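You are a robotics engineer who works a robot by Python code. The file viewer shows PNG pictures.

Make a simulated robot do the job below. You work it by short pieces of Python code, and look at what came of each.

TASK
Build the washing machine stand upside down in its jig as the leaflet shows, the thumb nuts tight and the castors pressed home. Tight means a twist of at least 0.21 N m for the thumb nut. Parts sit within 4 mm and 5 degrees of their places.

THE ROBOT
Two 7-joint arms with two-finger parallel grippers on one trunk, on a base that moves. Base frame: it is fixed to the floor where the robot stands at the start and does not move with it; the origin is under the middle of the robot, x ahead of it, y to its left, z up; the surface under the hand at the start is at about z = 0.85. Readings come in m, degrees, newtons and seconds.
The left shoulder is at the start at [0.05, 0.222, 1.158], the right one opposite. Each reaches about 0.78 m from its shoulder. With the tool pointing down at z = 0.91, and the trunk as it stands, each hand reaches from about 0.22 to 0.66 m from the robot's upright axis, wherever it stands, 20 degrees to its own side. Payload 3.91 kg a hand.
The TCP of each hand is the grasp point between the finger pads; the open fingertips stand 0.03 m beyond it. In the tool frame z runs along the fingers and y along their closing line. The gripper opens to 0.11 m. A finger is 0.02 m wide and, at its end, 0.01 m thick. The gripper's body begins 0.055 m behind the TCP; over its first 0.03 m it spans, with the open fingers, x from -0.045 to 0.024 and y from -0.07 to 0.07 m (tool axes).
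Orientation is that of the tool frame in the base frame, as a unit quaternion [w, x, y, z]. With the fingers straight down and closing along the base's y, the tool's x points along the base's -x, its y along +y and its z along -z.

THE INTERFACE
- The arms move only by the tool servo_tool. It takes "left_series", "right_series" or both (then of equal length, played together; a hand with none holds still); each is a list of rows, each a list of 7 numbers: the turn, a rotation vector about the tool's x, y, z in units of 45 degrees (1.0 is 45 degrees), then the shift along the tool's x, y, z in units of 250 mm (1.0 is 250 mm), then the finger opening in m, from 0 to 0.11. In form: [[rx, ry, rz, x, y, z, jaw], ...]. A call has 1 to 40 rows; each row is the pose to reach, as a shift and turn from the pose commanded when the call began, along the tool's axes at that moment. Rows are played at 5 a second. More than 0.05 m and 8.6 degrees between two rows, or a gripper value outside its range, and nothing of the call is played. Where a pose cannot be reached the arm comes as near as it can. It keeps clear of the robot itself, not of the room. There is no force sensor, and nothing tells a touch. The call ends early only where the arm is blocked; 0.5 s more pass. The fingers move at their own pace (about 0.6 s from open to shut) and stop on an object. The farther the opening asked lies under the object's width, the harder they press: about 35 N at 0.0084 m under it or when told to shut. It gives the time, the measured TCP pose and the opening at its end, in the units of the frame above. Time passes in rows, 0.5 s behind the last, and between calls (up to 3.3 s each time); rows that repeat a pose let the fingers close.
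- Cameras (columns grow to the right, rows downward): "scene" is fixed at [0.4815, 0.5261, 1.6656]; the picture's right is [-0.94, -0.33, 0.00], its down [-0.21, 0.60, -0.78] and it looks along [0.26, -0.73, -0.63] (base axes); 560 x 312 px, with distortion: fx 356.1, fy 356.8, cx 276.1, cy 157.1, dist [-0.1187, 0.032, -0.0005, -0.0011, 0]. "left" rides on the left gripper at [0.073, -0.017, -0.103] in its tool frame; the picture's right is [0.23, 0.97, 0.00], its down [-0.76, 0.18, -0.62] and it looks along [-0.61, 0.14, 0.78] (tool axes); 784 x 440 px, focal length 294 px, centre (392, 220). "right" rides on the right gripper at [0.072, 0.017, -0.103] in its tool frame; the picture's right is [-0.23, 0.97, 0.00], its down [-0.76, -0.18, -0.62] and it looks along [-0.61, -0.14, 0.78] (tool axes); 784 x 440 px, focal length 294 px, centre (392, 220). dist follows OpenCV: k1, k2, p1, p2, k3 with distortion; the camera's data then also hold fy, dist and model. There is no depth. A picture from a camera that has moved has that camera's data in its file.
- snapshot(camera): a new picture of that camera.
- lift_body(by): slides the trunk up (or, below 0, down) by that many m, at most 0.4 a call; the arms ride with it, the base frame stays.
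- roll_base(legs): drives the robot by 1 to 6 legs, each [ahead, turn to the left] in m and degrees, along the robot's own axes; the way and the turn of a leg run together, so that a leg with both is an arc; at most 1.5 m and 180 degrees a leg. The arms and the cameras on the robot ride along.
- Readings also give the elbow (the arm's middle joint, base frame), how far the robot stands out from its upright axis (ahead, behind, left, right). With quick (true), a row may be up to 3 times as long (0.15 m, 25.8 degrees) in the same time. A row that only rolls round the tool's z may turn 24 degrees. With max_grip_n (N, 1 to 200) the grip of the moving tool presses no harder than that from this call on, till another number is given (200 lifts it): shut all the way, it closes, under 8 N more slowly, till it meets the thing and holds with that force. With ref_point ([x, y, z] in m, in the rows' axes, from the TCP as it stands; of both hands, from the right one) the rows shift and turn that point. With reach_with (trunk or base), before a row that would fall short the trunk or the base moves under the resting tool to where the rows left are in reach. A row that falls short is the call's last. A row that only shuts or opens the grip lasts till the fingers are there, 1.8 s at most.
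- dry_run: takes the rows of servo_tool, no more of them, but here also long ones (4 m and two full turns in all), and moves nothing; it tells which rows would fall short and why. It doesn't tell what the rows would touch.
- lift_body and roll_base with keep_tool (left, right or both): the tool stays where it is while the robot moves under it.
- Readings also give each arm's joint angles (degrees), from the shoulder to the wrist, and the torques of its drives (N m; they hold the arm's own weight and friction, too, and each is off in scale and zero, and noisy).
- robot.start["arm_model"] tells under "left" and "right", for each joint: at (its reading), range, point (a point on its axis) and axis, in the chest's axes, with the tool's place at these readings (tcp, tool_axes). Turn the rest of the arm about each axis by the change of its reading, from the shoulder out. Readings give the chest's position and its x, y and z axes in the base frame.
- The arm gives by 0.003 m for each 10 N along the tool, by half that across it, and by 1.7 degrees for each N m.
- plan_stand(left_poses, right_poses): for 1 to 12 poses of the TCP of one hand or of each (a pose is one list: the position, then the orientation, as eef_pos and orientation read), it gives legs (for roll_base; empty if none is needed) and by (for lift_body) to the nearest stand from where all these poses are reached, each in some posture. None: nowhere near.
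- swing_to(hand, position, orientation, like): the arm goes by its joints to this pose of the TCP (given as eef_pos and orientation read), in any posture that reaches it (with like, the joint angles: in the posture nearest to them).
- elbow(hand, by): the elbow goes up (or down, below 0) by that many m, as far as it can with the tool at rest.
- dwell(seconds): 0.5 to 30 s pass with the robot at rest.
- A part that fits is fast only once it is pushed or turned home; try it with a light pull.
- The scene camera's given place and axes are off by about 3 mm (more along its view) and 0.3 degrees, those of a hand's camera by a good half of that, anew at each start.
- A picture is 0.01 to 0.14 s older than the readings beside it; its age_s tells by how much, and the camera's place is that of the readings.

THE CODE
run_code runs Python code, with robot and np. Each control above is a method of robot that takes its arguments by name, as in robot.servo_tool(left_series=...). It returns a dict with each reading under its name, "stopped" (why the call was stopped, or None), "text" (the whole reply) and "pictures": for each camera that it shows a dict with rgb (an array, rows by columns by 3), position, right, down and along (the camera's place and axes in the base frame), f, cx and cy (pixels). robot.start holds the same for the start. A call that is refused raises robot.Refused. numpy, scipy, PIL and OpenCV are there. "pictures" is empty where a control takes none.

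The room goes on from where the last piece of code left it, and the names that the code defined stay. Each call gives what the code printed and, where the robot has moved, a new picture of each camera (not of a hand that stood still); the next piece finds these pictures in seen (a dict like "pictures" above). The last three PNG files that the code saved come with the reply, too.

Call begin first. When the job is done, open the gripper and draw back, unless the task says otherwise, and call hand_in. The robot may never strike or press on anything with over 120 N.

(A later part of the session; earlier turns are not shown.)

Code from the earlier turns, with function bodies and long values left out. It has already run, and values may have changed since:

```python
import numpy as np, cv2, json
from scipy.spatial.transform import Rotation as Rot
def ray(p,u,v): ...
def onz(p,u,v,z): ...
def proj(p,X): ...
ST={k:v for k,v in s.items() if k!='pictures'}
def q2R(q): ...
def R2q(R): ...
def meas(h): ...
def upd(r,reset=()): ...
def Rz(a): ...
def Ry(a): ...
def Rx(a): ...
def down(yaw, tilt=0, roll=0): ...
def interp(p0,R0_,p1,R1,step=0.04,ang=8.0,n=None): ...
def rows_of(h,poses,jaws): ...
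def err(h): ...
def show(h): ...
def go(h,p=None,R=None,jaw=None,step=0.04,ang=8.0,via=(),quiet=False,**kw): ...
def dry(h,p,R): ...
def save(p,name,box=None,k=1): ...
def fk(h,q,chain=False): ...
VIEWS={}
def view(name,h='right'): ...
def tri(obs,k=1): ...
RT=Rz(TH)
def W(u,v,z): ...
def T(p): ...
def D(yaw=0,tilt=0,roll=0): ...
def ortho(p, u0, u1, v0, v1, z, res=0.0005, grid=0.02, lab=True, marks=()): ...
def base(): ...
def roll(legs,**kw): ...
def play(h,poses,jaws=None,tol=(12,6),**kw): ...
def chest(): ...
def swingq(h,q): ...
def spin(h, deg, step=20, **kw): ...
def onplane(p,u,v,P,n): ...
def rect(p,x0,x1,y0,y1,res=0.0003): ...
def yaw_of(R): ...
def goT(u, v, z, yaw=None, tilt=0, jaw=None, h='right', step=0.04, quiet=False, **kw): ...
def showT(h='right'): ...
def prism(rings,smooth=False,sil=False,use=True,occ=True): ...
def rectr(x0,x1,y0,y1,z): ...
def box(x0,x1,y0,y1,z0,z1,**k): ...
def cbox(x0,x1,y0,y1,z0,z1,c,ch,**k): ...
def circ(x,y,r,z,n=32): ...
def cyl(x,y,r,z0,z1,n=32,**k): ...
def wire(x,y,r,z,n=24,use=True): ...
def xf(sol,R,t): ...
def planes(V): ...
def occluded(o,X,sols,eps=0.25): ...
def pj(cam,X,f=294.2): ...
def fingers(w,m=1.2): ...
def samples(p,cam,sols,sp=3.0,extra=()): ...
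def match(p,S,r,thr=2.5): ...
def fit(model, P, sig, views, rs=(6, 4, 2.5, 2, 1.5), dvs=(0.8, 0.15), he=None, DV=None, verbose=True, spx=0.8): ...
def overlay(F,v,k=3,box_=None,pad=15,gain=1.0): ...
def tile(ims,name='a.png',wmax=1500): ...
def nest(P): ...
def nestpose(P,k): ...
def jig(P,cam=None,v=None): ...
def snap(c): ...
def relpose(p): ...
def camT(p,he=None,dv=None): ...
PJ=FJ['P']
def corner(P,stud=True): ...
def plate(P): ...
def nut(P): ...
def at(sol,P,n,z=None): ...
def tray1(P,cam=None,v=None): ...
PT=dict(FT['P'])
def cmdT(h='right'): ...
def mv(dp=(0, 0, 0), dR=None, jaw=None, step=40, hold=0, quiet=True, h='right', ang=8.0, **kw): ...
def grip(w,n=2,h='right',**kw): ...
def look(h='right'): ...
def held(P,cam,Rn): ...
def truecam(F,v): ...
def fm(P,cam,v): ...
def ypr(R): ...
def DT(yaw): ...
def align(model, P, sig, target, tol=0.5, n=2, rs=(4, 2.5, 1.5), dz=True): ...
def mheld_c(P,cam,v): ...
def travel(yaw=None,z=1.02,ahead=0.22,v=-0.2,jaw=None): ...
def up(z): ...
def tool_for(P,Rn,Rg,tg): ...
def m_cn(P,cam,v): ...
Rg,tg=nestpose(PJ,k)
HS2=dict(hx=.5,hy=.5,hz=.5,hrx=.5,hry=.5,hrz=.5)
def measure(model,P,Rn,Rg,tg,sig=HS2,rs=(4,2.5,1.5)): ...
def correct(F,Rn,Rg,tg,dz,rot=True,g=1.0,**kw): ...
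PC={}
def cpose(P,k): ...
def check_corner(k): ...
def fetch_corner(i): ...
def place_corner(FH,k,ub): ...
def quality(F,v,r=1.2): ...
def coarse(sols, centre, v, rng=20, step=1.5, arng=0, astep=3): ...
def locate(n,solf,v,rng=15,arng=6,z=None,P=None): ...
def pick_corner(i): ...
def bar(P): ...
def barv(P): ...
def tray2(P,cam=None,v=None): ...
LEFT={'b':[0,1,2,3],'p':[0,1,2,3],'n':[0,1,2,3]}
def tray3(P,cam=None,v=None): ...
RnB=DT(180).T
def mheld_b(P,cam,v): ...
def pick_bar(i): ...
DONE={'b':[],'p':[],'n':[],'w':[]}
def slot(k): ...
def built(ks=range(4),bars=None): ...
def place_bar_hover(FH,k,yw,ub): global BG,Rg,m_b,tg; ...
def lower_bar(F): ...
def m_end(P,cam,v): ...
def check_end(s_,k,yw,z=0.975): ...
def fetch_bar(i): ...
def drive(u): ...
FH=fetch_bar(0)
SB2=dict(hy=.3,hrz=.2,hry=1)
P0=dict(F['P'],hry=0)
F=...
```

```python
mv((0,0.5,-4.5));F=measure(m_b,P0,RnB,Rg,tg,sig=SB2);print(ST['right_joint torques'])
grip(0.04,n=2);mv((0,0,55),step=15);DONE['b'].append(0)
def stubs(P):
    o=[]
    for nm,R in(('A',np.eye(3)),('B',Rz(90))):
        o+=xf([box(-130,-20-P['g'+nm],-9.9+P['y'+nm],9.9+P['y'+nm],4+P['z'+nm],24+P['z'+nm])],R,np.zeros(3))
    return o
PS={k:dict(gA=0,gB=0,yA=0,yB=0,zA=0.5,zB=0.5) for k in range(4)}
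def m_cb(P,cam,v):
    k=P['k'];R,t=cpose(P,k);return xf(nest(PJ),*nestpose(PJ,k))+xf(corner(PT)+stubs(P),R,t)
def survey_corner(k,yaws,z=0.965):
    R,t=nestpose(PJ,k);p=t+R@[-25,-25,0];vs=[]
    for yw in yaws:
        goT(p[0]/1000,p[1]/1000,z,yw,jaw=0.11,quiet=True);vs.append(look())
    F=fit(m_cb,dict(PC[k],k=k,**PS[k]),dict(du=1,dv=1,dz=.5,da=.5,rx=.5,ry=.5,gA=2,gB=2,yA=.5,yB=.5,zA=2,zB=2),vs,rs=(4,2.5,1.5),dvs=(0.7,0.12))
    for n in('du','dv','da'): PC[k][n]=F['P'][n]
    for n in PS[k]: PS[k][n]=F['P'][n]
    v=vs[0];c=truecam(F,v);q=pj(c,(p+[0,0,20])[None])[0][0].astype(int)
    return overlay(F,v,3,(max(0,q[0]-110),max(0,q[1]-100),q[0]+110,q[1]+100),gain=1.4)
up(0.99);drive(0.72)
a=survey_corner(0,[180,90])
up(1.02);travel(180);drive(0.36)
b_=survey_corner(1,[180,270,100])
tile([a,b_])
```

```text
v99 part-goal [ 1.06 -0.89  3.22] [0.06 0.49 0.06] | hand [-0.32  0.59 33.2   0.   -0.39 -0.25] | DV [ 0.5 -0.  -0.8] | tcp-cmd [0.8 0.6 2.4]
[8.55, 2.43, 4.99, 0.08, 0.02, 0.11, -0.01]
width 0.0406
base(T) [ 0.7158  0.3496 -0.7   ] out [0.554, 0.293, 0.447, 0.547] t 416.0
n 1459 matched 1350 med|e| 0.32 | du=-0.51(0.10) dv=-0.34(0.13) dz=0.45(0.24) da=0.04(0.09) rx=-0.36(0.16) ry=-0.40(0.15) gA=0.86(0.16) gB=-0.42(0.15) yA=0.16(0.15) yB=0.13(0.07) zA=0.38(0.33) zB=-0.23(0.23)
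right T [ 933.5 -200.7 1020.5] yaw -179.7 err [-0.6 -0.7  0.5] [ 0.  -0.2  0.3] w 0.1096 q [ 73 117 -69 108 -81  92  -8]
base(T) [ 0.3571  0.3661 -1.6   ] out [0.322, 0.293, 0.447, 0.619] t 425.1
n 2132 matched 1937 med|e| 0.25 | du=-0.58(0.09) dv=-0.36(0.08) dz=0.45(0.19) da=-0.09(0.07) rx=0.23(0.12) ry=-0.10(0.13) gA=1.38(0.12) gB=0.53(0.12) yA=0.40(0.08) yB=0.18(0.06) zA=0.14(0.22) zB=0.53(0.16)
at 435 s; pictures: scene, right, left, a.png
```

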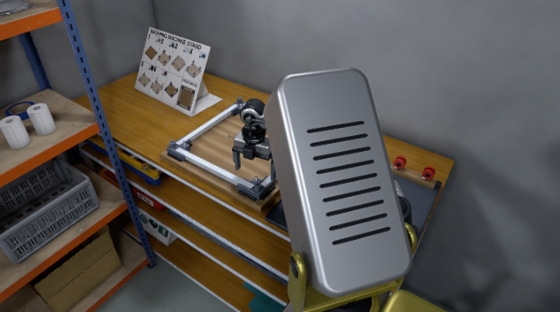

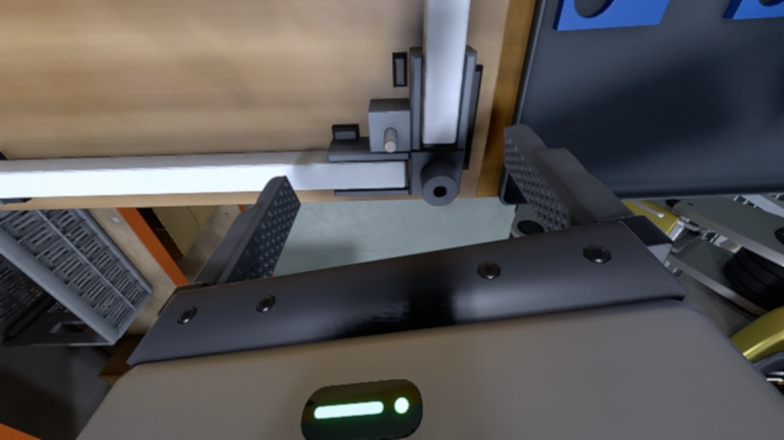

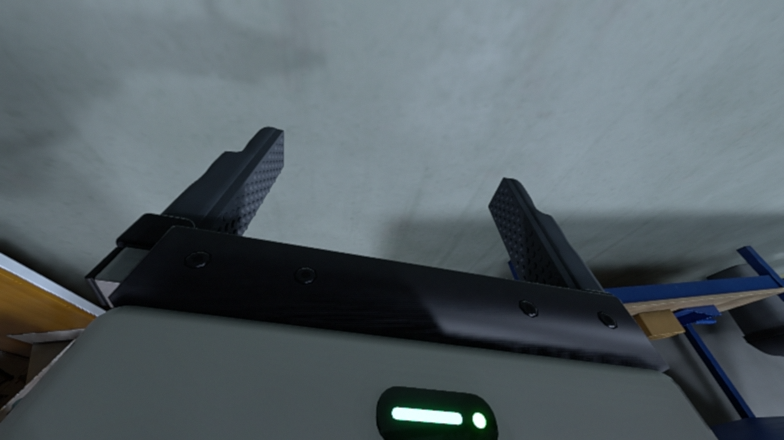

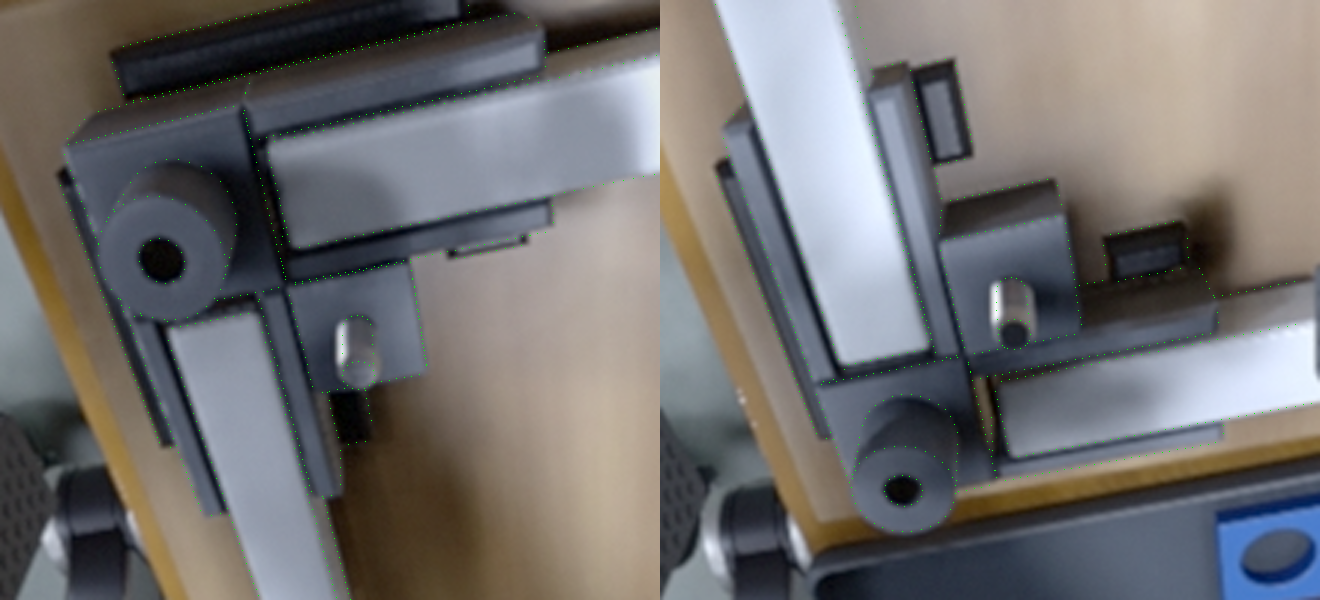

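```python
RnP=DT(180).T
def mheld_p(P,cam,v): return xf(plate(P),*held(P,cam,RnP))
PCEN=np.array([-12.5,-12.5,0])
def pick_plate(i):
    n=f'p{i}';c0=np.array([PT[n+'u'],PT[n+'v'],0])+PCEN
    goT(c0[0]/1000,c0[1]/1000,0.98,180+PT[n+'a'],jaw=0.08,quiet=True);mv((0,0,-55))
    F=locate(n,plate,look());assert F['q']>0.6
    for k_ in'uva': PT[n+k_]=F['P'][n+k_]
    c0=np.array([PT[n+'u'],PT[n+'v'],0])+Rz(PT[n+'a'])@PCEN;c=truecam(F,F['v'])
    mv(c0+[0,0,895]-c[2],DT(180+PT[n+'a'])@c[3].T,jaw=0.074,step=12)
    v=look();F=fit(lambda P,cam,v: at(plate(P),P,n),PT,{},[v],rs=(4,2.5,1.5),dvs=(0.7,0.12),verbose=False);c=truecam(F,v);assert quality(F,v)>0.6
    e=c0+[0,0,PT['tz']+1.3+30]-c[2];print('last step',np.round(e,1))
    mv(e*[.6,.6,1],step=5)
    v=look();F=fit(lambda P,cam,v: at(plate(P),P,n),PT,{},[v],rs=(4,2.5,1.5),dvs=(0.7,0.12),verbose=False);c=truecam(F,v)
    print('tips above floor',round(c[2][2]-30-PT['tz'],1),ST['right_joint torques'])
    grip(0.0,n=4);assert 0.054<ST['right_width']<0.061
    LEFT['p'].remove(i)
    mv((0,0,30),step=8)
    v=look();F=fit(mheld_p,dict(PT,hx=12.5,hy=-12.5,hz=31.3,hrx=0,hry=0,hrz=0),dict(hx=2,hy=.7,hz=1.5,hrx=1,hry=1.5,hrz=1),[v],rs=(5,3,2,1.5),dvs=(1e-3,1e-3));q=quality(F,v);print('q',q)
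    tile([overlay(F,v,3,gain=1.2)]);assert q>0.6
    return F
print(RnP@[12.5,12.5,0])
up(1.02);travel(180,jaw=0.08);drive(0.3)
FH=pick_plate(0)
```

```text
[ 12.5 -12.5   0. ]
right T [ 580.2 -199.7 1021.1] yaw 180.0 err [2.7 0.3 1.1] [ 0.  -0.1 -0. ] w 0.0794 q [ 71 115 -68 106 -81  92  -8]
base(T) [ 0.304   0.3663 -1.4   ] out [0.334, 0.293, 0.447, 0.61] t 439.4
p0 coarse 3.98 0.0 0.0 0.0 -> [730.55 -98.41   0.38] was [730.43 -98.05   0.31] quality 1.0
last step [ -0.   -0.1 -10.3]
tips above floor 1.9 [8.19, 4.72, 5.79, 0.31, -0.06, -0.13, 0.02]
width 0.0583
n 198 matched 195 med|e| 0.26 | hx=12.86(0.17) hy=-12.43(0.09) hz=31.20(0.35) hrx=0.23(0.46) hry=0.39(0.31) hrz=-0.10(0.18)
q 0.9797979797979798
at 447 s; pictures: scene, right, left, a.png
```

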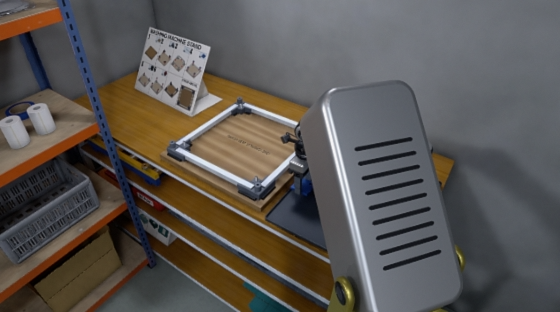

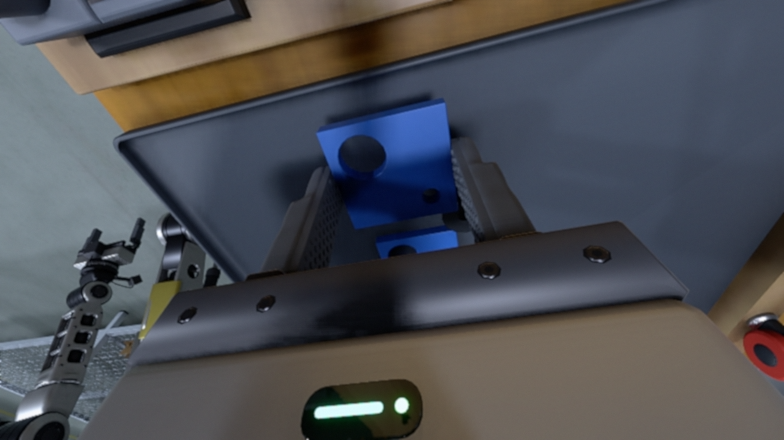

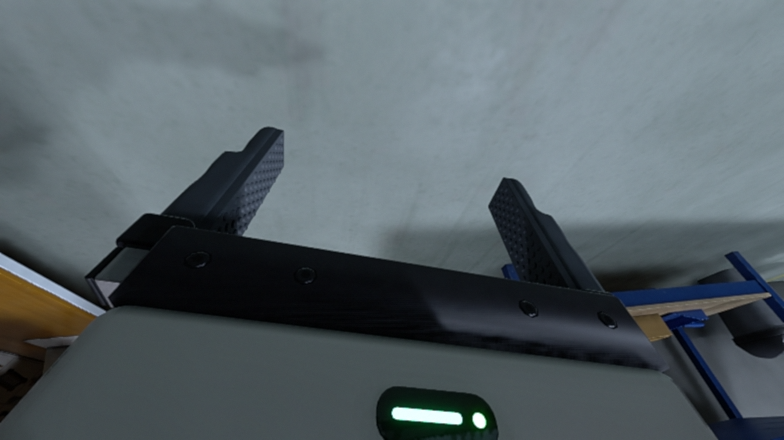

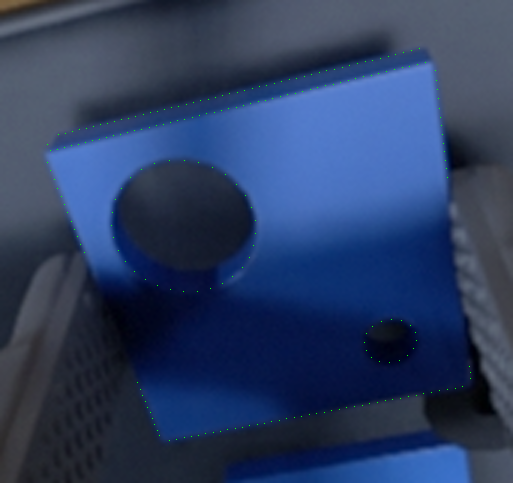

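```python
def occluded(o,X,sols,eps=0.25):
    d=X-o;L=np.linalg.norm(d,axis=1);d=d/L[:,None];occ=np.zeros(len(X),bool)
    for so in sols:
        if not so['occ']: continue
        N,h=planes(so['V']);h=h-so.get('shrink',0.04);dn=d@N.T;num=h-N@o
        with np.errstate(divide='ignore',invalid='ignore'): t=num/dn
        t0=np.where(dn<0,t,-1e9).max(1);t1=np.where(dn>0,t,1e9).min(1)
        hit=(t0<t1)&(t0<L-eps)&(t1>0)
        for fx,fy,r in so.get('holes',()):
            V=so['V'];cs=[Q[0]+fx*(Q[1]-Q[0])+fy*(Q[3]-Q[0]) for Q in V];ax=cs[1]-cs[0];ax/=np.linalg.norm(ax);thru=np.ones(len(X),bool)
            for tt in(t0,np.minimum(t1,L)):
                Y=o+d*tt[:,None]-cs[0];thru&=np.linalg.norm(Y-np.outer(Y@ax,ax),axis=1)<r
            hit&=~thru
        occ|=hit
    return occ
def plate(P):
    w=P['p0']+P['p1'];b=box(-P['p0'],P['p1'],-P['p0'],P['p1'],0,P['pt'])
    b['holes']=[(P['p0']/w,P['p0']/w,P['pr']-0.5),((P['p0']-P['so'])/w,(P['p0']-P['so'])/w,P['pr2']-0.5)]
    return [b,wire(0,0,P['pr'],P['pt']+.1,32),wire(-P['so'],-P['so'],P['pr2'],P['pt']+.1,16)]
def site(k,P=None):
    P=dict(PC[k],**PS[k]) if P is None else P
    return xf(nest(PJ),*nestpose(PJ,k))+xf(corner(PT)+stubs(PS[k]),*cpose(dict(P,dz=0.4),k))
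def hover_plate(FH,k,ub):
    global Rg,tg,m_p,BG
    up(1.02);travel(180+90*k);drive(ub)
    if k not in SURV:
        pass
    Rg,tg=cpose(dict(PC[k],dz=0.4),k);tg=tg+[0,0,45]   # goal: plate bottom level with the top of the boss
    tp,tR=tool_for(FH['P'],RnP,Rg,tg)
    goT(tp[0]/1000,tp[1]/1000,1.0,yaw_of(RT@tR),quiet=True);mv((0,0,tp[2]+10-1000))
    BG=site(k);m_p=lambda P,cam,v: BG+xf(plate(P),*held(P,cam,RnP))
    F=measure(m_p,FH['P'],RnP,Rg,tg,rs=(6,4,2.5,1.5));return F
SURV={0,1}
F=hover_plate(FH,1,0.36);P0=F['P']
correct(F,RnP,Rg,tg,4)
F=measure(m_p,P0,RnP,Rg,tg)
for i in range(2):
    upd(robot.dwell(seconds=1.0));F=measure(m_p,P0,RnP,Rg,tg)
tile([overlay(F,F['v'],4,(290,40,510,240),gain=1.4)])
```

```text
right T [ 523.8 -198.6 1018.8] yaw -90.0 err [ 0.1  1.4 -1.2] [0.1 0.3 0. ] w 0.0583 q [ 73 114 -69 106 -82  94 -98]
base(T) [ 0.3562  0.3623 -1.4   ] out [0.293, 0.293, 0.447, 0.602] t 451.9
v109 part-goal [-2.35  3.23  9.61] [-0.41 -0.27 -0.13] | hand [ 12.92 -12.28  31.58  -0.18  -0.     0.06] | DV [-1.1  0.   0.4] | tcp-cmd [-2.4  3.2 -0. ]
v110 part-goal [ 0.16 -1.09  3.47] [ 0.35 -0.19 -0.15] | hand [ 12.66 -12.31  31.8   -0.39   0.25   0.01] | DV [-0.5 -0.2  0.4] | tcp-cmd [-2.3  2.3 -0.4]
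v111 part-goal [ 0.23 -0.99  3.62] [ 0.33 -0.21 -0.14] | hand [ 12.65 -12.3   31.81  -0.37   0.25   0.01] | DV [-0.5 -0.2  0.5] | tcp-cmd [-2.2  2.4 -0.2]
v112 part-goal [ 0.2  -1.03  3.6 ] [ 0.34 -0.23 -0.16] | hand [ 12.67 -12.3   31.79  -0.4    0.25   0.02] | DV [-0.6 -0.3  0.4] | tcp-cmd [-2.2  2.3 -0.2]
at 458 s; pictures: scene, right, left, a.png
```

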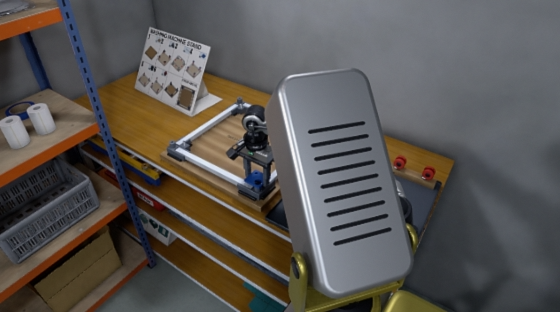

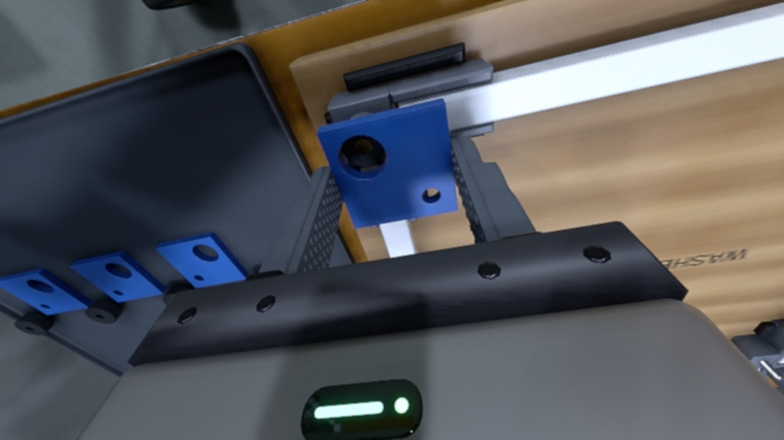

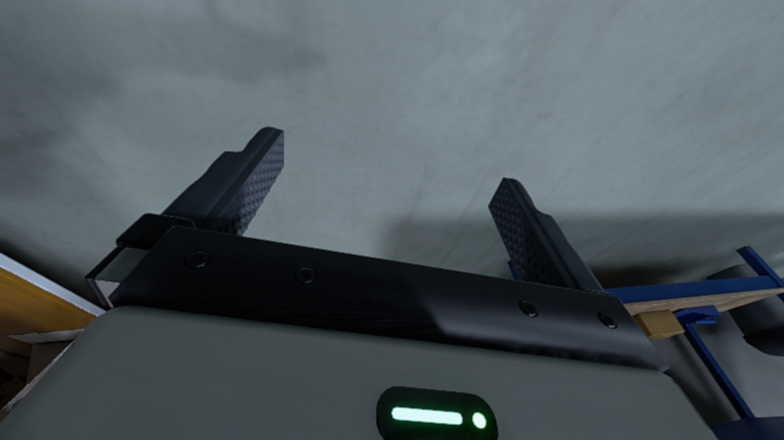

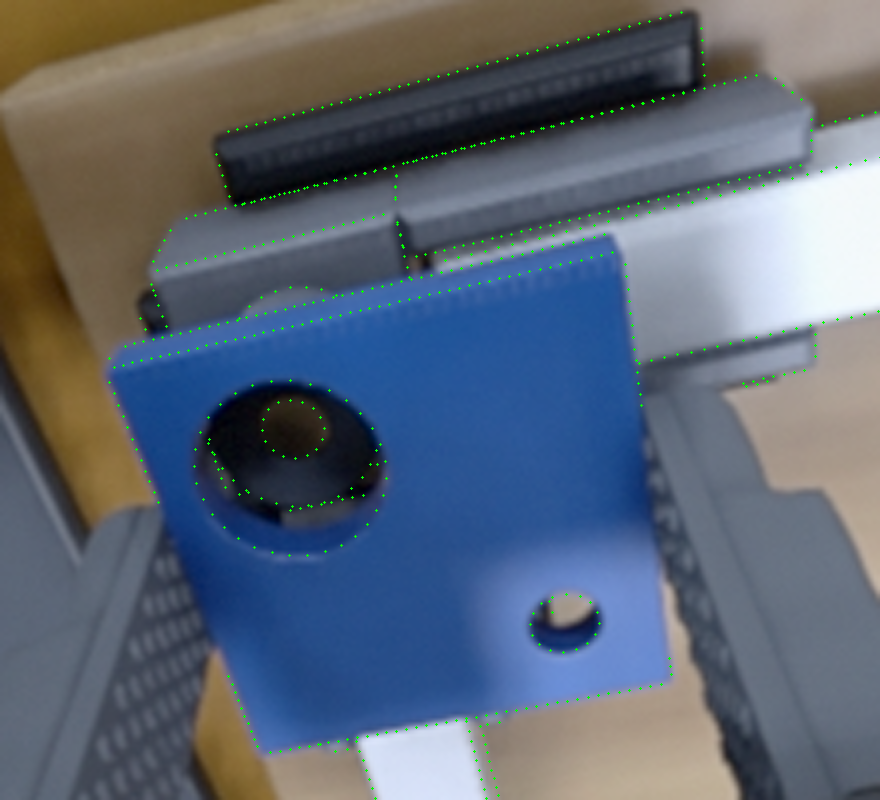

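```python
def centre(model,P0,Rn,Rg,tg,dz,tol=0.35,n=8,F=None,sig=HS2,meas_=None):
    mm=meas_ or (lambda: measure(model,P0,Rn,Rg,tg,sig=sig))
    if F is None: F=mm()
    for it in range(n):
        e=F['e']-[0,0,dz]
        if np.linalg.norm(e[:2])<tol and abs(e[2])<0.9: return F
        g=0.9 if np.linalg.norm(e[:2])>2 else 0.6
        mv(-e*[g,g,0.7]);F=mm()
    print('not centred');return F
F=centre(m_p,P0,RnP,Rg,tg,2.0,F=F)
mv((0,0,-5),step=2.5);F=measure(m_p,P0,RnP,Rg,tg);print(ST['right_joint torques'])
```

```text
v113 part-goal [0.52 0.39 2.35] [ 0.32 -0.3  -0.12] | hand [ 12.73 -12.31  31.76  -0.45   0.19  -0.02] | DV [-0.6  0.1  0.6] | tcp-cmd [-1.8  3.  -0.4]
v114 part-goal [ 0.29 -0.86  2.66] [ 0.32 -0.18 -0.11] | hand [ 12.68 -12.3   31.79  -0.42   0.24  -0.01] | DV [-0.5  0.4 -0.3] | tcp-cmd [-1.7  2.1  0.2]
v115 part-goal [-0.31  0.06  2.33] [ 0.13 -0.26 -0.12] | hand [ 12.79 -12.31  31.76  -0.43   0.06  -0.02] | DV [-0.5 -0.2 -0.3] | tcp-cmd [-2.1  2.4  0.3]
v116 part-goal [ 0.38  0.52 -3.51] [ 0.   -0.24  0.08] | hand [ 12.85 -12.26  31.74  -0.42  -0.07  -0.19] | DV [-1.  -0.7 -0.2] | tcp-cmd [-1.5  2.8 -0.6]
[10.83, 3.12, 5.94, 1.16, 0.02, -0.09, 0.01]
at 460 s; pictures: scene, right
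```

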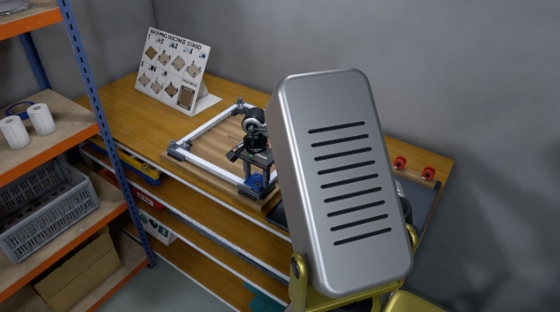

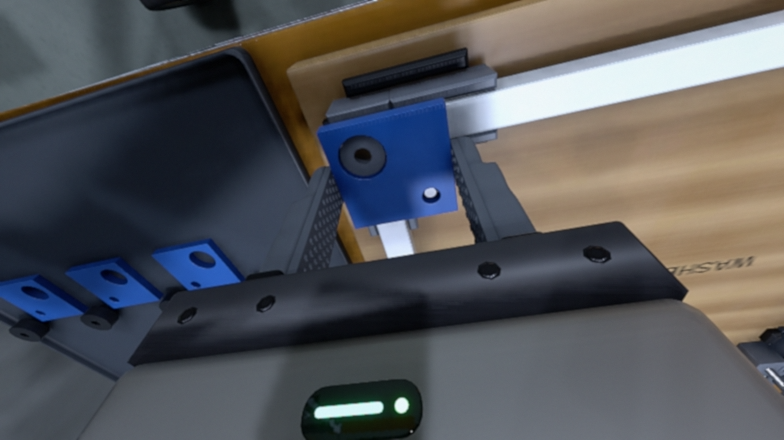

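```python
PP_={}
def finish_plate(F,k):
    mv(-(F['e']-[0,0,-12])*[.4,.4,1],step=4);F=measure(m_p,P0,RnP,Rg,tg);assert F['e'][2]<-10.3
    mv(-(F['e']-[0,0,-20.3])*[.4,.4,1],step=4);F=measure(m_p,P0,RnP,Rg,tg);print(ST['right_joint torques']);assert F['e'][2]<-18.5
    grip(0.075,n=2);mv((0,0,40),step=15);DONE['p'].append(k)
    m=lambda P,cam,v: BG+xf(plate(PT),Rg@Rot.from_rotvec(np.radians([P['rx'],P['ry'],P['a_']])).as_matrix(),tg+[P['u_'],P['v_'],P['z_']-21])
    v=look();F=fit(m,dict(u_=0,v_=0,z_=0,a_=0,rx=0,ry=0),dict(u_=1,v_=1,z_=2,a_=2,rx=1,ry=1),[v],rs=(4,2.5,1.5),dvs=(0.7,0.12));PP_[k]=F['P']
    return overlay(F,v,3,(290,20,510,220),gain=1.4)
ims=[finish_plate(F,1)]
tile(ims)
```

```text
v117 part-goal [  0.28   0.14 -11.68] [ 0.   -0.19 -0.04] | hand [ 12.78 -12.27  31.89  -0.37  -0.07  -0.12] | DV [-1.3 -0.5 -0. ] | tcp-cmd [-1.4  2.7 -0.1]
v118 part-goal [  0.36  -0.22 -18.72] [ 0.14 -0.24  0.08] | hand [ 12.54 -12.3   31.96  -0.29   0.13  -0.21] | DV [-0.2  0.3 -0.1] | tcp-cmd [-1.3  2.7  1.6]
[9.3, 2.2, 4.8, 0.67, -0.07, -0.25, 0.04]
width 0.0752
n 709 matched 595 med|e| 0.21 | u_=-0.20(0.11) v_=0.61(0.18) z_=5.17(0.47) a_=-0.15(0.22) rx=0.45(0.63) ry=-2.12(0.43)
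at 464 s; pictures: scene, right, a.png
```

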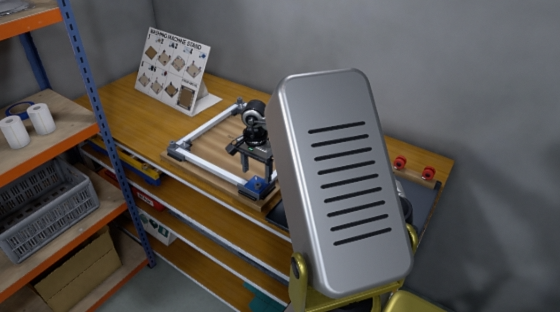

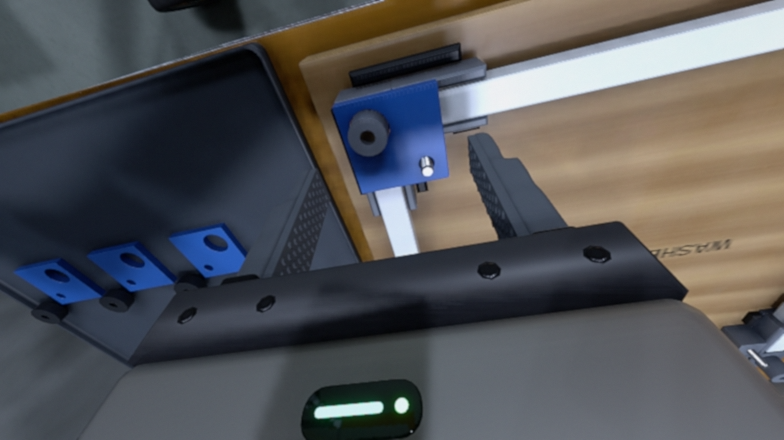

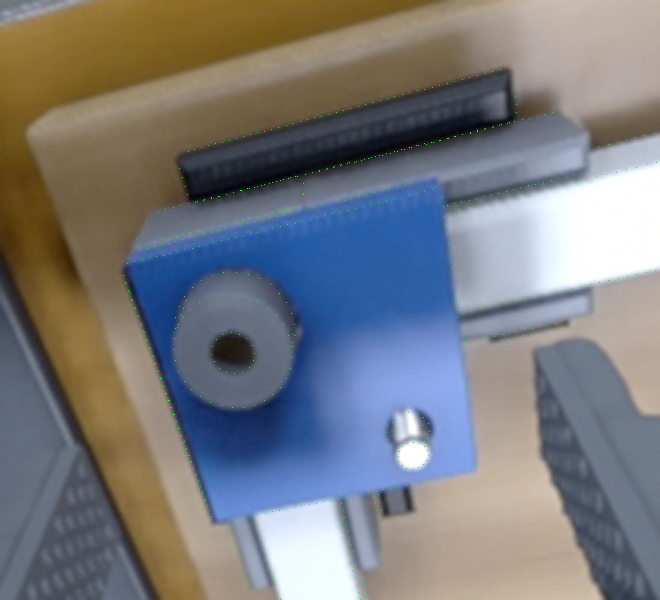

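```python
k=1;vs=['v119']
p=tg+Rg@[-12,-12,0]
goT(p[0]/1000,p[1]/1000,0.975,180,jaw=0.11,quiet=True);vs.append(look())
goT(p[0]/1000-0.03,p[1]/1000+0.03,0.965,-45,20,quiet=True);vs.append(look())
mpl=lambda P,cam,v: BG+xf(plate(dict(PT,pt=P['pt'])),Rg@Rot.from_rotvec(np.radians([P['rx'],P['ry'],P['a_']])).as_matrix(),tg+[P['u_'],P['v_'],P['z_']-21])
F=fit(mpl,dict(u_=0,v_=0,z_=1,a_=0,rx=0,ry=0,pt=6.3),dict(u_=1,v_=1,z_=2,a_=2,rx=1,ry=1,pt=1),vs,rs=(4,2.5,1.5),dvs=(0.7,0.12))
def around(F,v,X,k=4,r=(90,80),gain=1.4,raw=False):
    q=pj(truecam(F,v),np.array(X,float)[None])[0][0].astype(int);b=(max(0,q[0]-r[0]),max(0,q[1]-r[1]),q[0]+r[0],q[1]+r[1])
    if raw:
        im=(255*(VIEWS[v]['rgb'][b[1]:b[3],b[0]:b[2]]/255.)**(1/gain)).astype(np.uint8);return cv2.resize(im,None,fx=k,fy=k,interpolation=cv2.INTER_CUBIC)
    return overlay(F,v,k,b,gain=gain)
tile([around(F,v,p-[0,0,20]) for v in vs[1:]])
```

```text
n 1914 matched 1732 med|e| 0.2 | u_=0.29(0.06) v_=-0.12(0.07) z_=2.27(0.17) a_=0.01(0.11) rx=-0.05(0.21) ry=-0.37(0.20) pt=6.68(0.17)
at 470 s; pictures: scene, right, a.png
```

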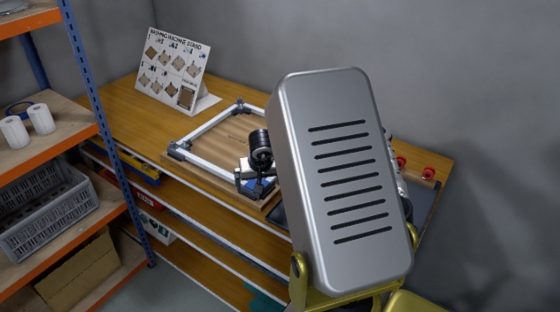

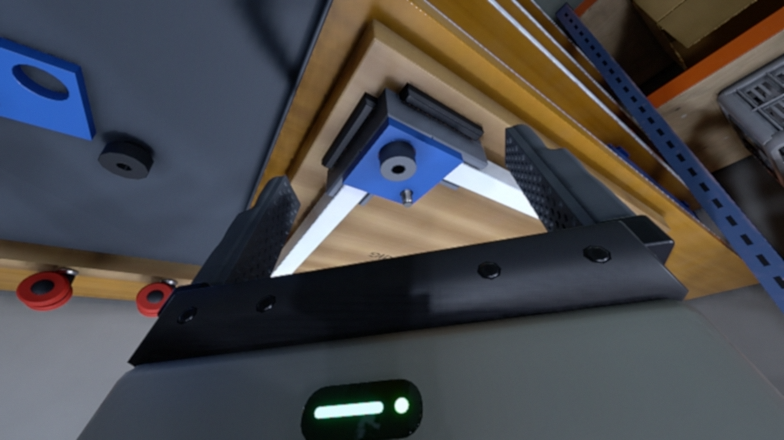

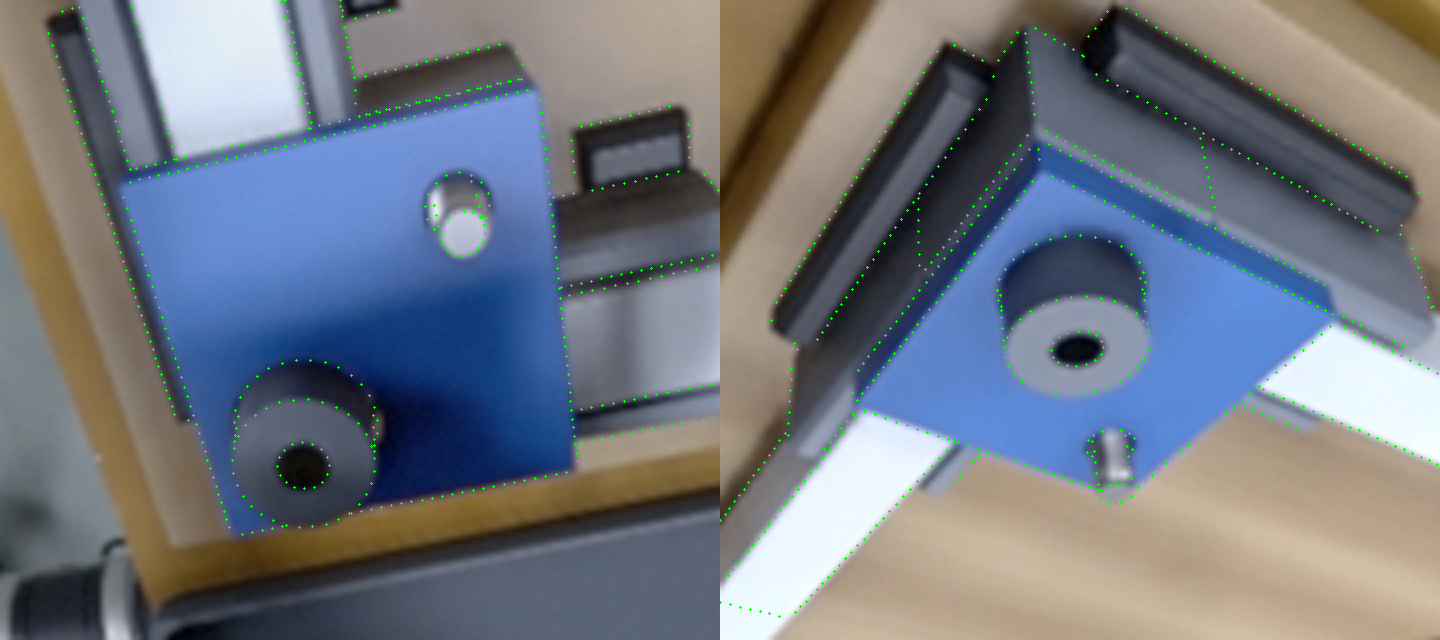

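```python
def site2(k):
    return xf(nest(PJ),*nestpose(PJ,k)),xf(corner(PT)+stubs(PS[k]),*cpose(dict(PC[k],dz=0.4),k))
HS3=dict(HS2,nu=.6,nv=.6)
def do_plate(i,k,ub):
    global Rg,tg,m_p,BG,P0,F
    up(1.02);travel(180,jaw=0.08);drive(max(0.08,PT[f'p{i}u']/1000-0.40))
    FH=pick_plate(i)
    up(1.02);travel(180+90*k);drive(ub)
    Rg,tg=cpose(dict(PC[k],dz=0.4),k);tg=tg+[0,0,45]
    tp,tR=tool_for(FH['P'],RnP,Rg,tg)
    goT(tp[0]/1000,tp[1]/1000,1.0,yaw_of(RT@tR),quiet=True);mv((0,0,tp[2]+10-1000))
    N_,C_=site2(k);BG=N_+C_
    m_p=lambda P,cam,v: xf(N_,np.eye(3),np.array([P['nu'],P['nv'],0]))+C_+xf(plate(P),*held(P,cam,RnP))
    P0=dict(FH['P'],nu=0,nv=0,hrx=0,hry=0)
    F=measure(m_p,P0,RnP,Rg,tg,sig=HS3,rs=(6,4,2.5,1.5));print('q',quality(F,F['v']));assert quality(F,F['v'])>0.6
    correct(F,RnP,Rg,tg,3.5)
    F=centre(m_p,P0,RnP,Rg,tg,2.0,sig=HS3)
    z0=F['e'][2];mv((0,0,-5),step=2.5);F=measure(m_p,P0,RnP,Rg,tg,sig=HS3);print(ST['right_joint torques'])
    assert F['e'][2]<-1.6 and abs(F['er'][:2]).max()<1.5
    mv(-(F['e']-[0,0,-11])*[.4,.4,1],step=4);F=measure(m_p,P0,RnP,Rg,tg,sig=HS3);assert F['e'][2]<-9.3
    mv(-(F['e']-[0,0,-18.7])*[.4,.4,1],step=4);F=measure(m_p,P0,RnP,Rg,tg,sig=HS3);print(ST['right_joint torques']);assert F['e'][2]<-17
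    grip(0.075,n=2);mv((0,0,40),step=15);DONE['p'].append(k)
    v=look();F=fit(mpl,dict(u_=0,v_=0,z_=2.3,a_=0,rx=0,ry=0,pt=6.6),dict(u_=1,v_=1,z_=1,a_=2,rx=.5,ry=.5),[v],rs=(4,2.5,1.5),dvs=(0.7,0.12));PP_[k]=F['P']
    return overlay(F,v,3,(290,20,510,220),gain=1.4)
PP_[1]=F['P']
tile([do_plate(1,3,0.985)])
```

```text
right T [ 576.3 -197.8 1019.1] yaw 179.9 err [-0.4  2.2 -0.9] [ 0.  -0.1 -0.1] w 0.08 q [ 80 114 -74 107 -84  96  -8]
base(T) [ 0.2345  0.3656 -1.8   ] out [0.331, 0.293, 0.447, 0.61] t 477.1
p1 coarse 3.98 0.0 0.0 0.0 -> [630.3  -98.32   0.31] was [630.41 -98.57   0.25] quality 0.98
last step [-0.6  0.5 -9.9]
tips above floor 1.3 [7.3, 5.02, 5.82, 0.53, -0.03, -0.11, 0.06]
width 0.0579
n 199 matched 191 med|e| 0.2 | hx=13.14(0.15) hy=-12.44(0.09) hz=31.23(0.31) hrx=0.05(0.51) hry=0.15(0.31) hrz=0.01(0.19)
q 0.9547738693467337
right T [ 454.6 -199.7 1020.5] yaw 89.9 err [-0.2  0.3  0.5] [-0.1  0.4 -0.1] w 0.0579 q [ 79 113 -72 105 -84  96  82]
base(T) [ 0.9902  0.3454 -1.2   ] out [0.293, 0.293, 0.447, 0.659] t 493.1
v126 part-goal [ 0.09 -0.46 11.9 ] [-0.66  0.2   0.21] | hand [ 12.88 -12.36  31.73  -0.22   0.57  -0.06] | DV [-0.3 -0.2  1. ] | tcp-cmd [ 0.1 -0.6  2.3]
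q 0.7263843648208469
v127 part-goal [-1.19 -0.82  3.69] [ 0.08  0.16 -0.22] | hand [ 13.01 -12.26  31.54  -0.27   0.55  -0.09] | DV [-0.4 -1.   0.5] | tcp-cmd [-0.9 -1.3  2.4]
v128 part-goal [-0.4  -0.09  2.6 ] [ 0.23  0.01 -0.35] | hand [ 13.15 -12.28  31.44  -0.19   0.42  -0.01] | DV [-0.3  0.   1. ] | tcp-cmd [-0.8 -0.9  2.3]
v129 part-goal [-0.2   0.15  2.26] [ 0.2   0.02 -0.35] | hand [ 13.14 -12.28  31.47  -0.17   0.41   0.02] | DV [-0.1  0.2  0.8] | tcp-cmd [-0.9 -0.7  2.5]
v130 part-goal [-0.63 -0.29 -2.93] [ 0.49  0.3  -0.33] | hand [ 13.39 -12.22  31.36  -0.4    0.11  -0.07] | DV [-0.2 -0.6  0.7] | tcp-cmd [-1.2 -0.9  2.2]
[1.7, 4.16, 5.04, -0.9, 0.07, -0.09, 0.01]
v131 part-goal [ -0.51  -0.39 -11.32] [ 0.65  0.3  -0.39] | hand [ 13.35 -12.19  31.45  -0.44  -0.01  -0.08] | DV [ 0.2 -0.5  0.1] | tcp-cmd [-1.3 -1.2  1.9]
v132 part-goal [ -0.2    0.03 -18.37] [ 0.31  0.15 -0.33] | hand [ 13.25 -12.15  31.36  -0.2    0.25  -0.1 ] | DV [ 0.4 -0.5  0.5] | tcp-cmd [-1.1 -1.   2.2]
[1.5, 3.96, 4.53, -1.25, 0.02, -0.15, 0.05]
width 0.0753
n 683 matched 570 med|e| 0.32 | u_=0.21(0.11) v_=-0.00(0.19) z_=2.46(0.43) a_=-0.73(0.21) rx=0.01(0.43) ry=-0.23(0.34)
at 502 s; pictures: scene, right, left, a.png
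```

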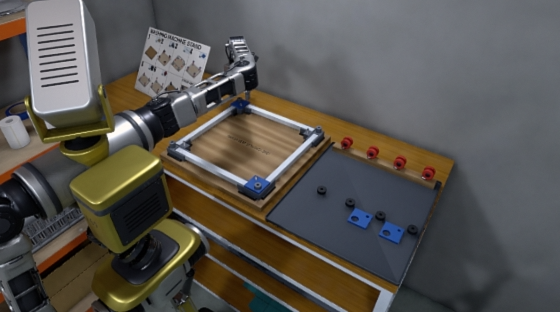

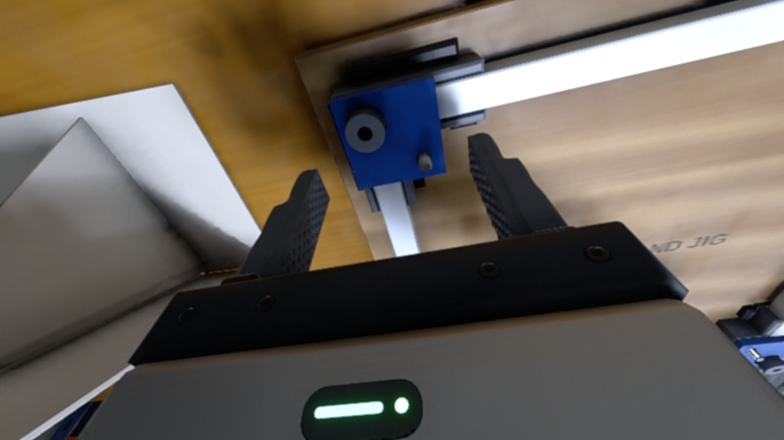

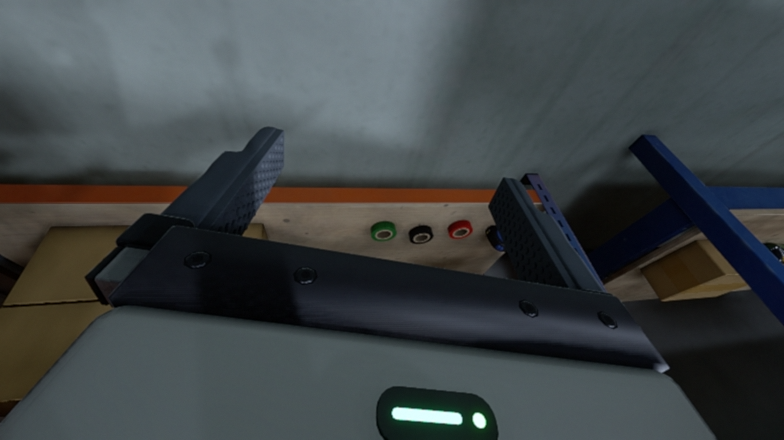

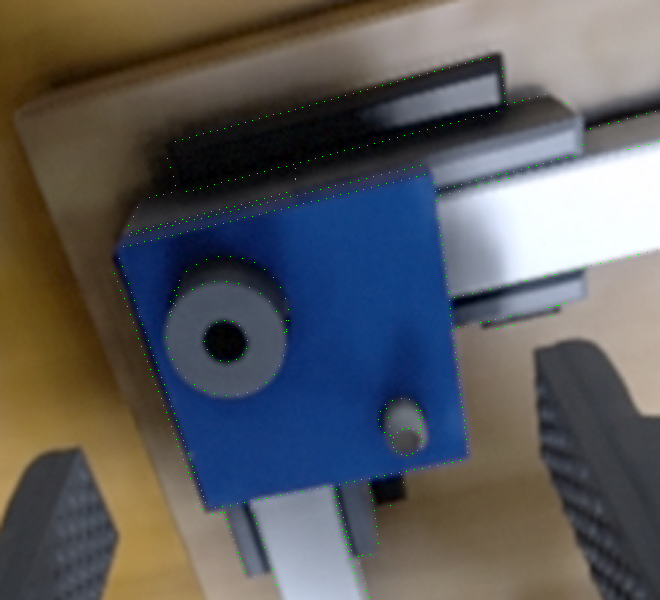

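```python
a=do_plate(2,2,0.58)
b_=do_plate(3,0,0.74)
tile([a,b_])
```

```text
right T [1208.3 -200.2 1021.8] yaw -179.9 err [-2.3 -0.2  1.8] [-0.1 -0.   0.1] w 0.0798 q [ 80 114 -72 110 -83  97  -5]
base(T) [ 0.1201  0.3689 -1.8   ] out [0.331, 0.293, 0.447, 0.598] t 510.4
p2 coarse 4.0 0.0 0.0 0.0 -> [530.7  -98.54   0.43] was [530.52 -98.98   0.32] quality 1.0
last step [  0.5   1.  -10.3]
tips above floor 0.5 [7.84, 4.09, 5.9, 0.12, -0.04, -0.08, 0.06]
width 0.0583
n 200 matched 200 med|e| 0.18 | hx=12.27(0.14) hy=-12.45(0.08) hz=30.48(0.28) hrx=-0.13(0.44) hry=-0.52(0.28) hrz=0.13(0.17)
q 0.995
FELL SHORT [16.6511  3.3709 -0.6   ] [ -0.1      0.128  -13.5443]
time: 524.5
left_eef_pos: [0.4275, 0.6585, 0.411]
left_orientation: [0.142, 0.166, 0.973, 0.081]
left_width: 0.1101
left_joint angles: [-13.1, 11.5, 3.3, 31.4, 14.6, -3.5, -17.1]
left_joint torques: [0.23, 3.62, 0.44, 1.74, 0.14, 0.21, -0.09]
left_elbow: [0.2856, 0.5981, 0.8626]
right_eef_pos: [0.298, -0.2729, 1.0194]
right_orientation: [-0.001, 0.238, 0.971, -0.001]
right_width: 0.0583
right_joint angles: [97.7, 108.5, -84.3, 104.1, -89.3, 103.3, -172.7]
right_joint torques: [1.75, -1.52, 6.15, -0.23, 0.08, -0.06, 0.06]
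right_elbow: [0.0436, -0.1539, 1.1438]
right hand out of reach, approached as far as the arm can: row 1 (row 1: joint 7 at its end (1 is at the shoulder); short by 0.007 m and 6.0 degrees)
right joints allow a turn about the tool's z of: [340.0, 0.0]
trunk travel left (down, up): [-0.394, 0.089]
robot x, y, heading: [0.2055, 0.329, -15.8]
stands out: [0.3, 0.293, 0.447, 0.613]
chest position: [0.2047, 0.3279, 1.1508]
chest axes: [[0.9628, -0.2702, 0.0001], [0.2702, 0.9628, 0.0001], [-0.0001, -0.0001, 1.0]]
Traceback (most recent call last):
  File "code56", line 9, in do_plate
    up(1.02);travel(180+90*k);drive(ub)
             ~~~~~~^^^^^^^^^^
  File "code30", line 3, in travel
    b=base();goT(b[0]+ahead,v,z,yaw,jaw=jaw)
             ~~~^^^^^^^^^^^^^^^^^^^^^^^^^^^^
  File "code17", line 17, in goT
    r=play(h,poses,[JAW[h] if jaw is None else jaw]*n,**kw)
  File "code11", line 16, in play
    print('FELL SHORT',e,a);print(r['text'][:1500]);CMD[h]=meas(h);raise RuntimeError('short')
                                                                   ^^^^^^^^^^^^^^^^^^^^^^^^^^^
RuntimeError: short
at 524 s; pictures: scene, right, left, a.png
```

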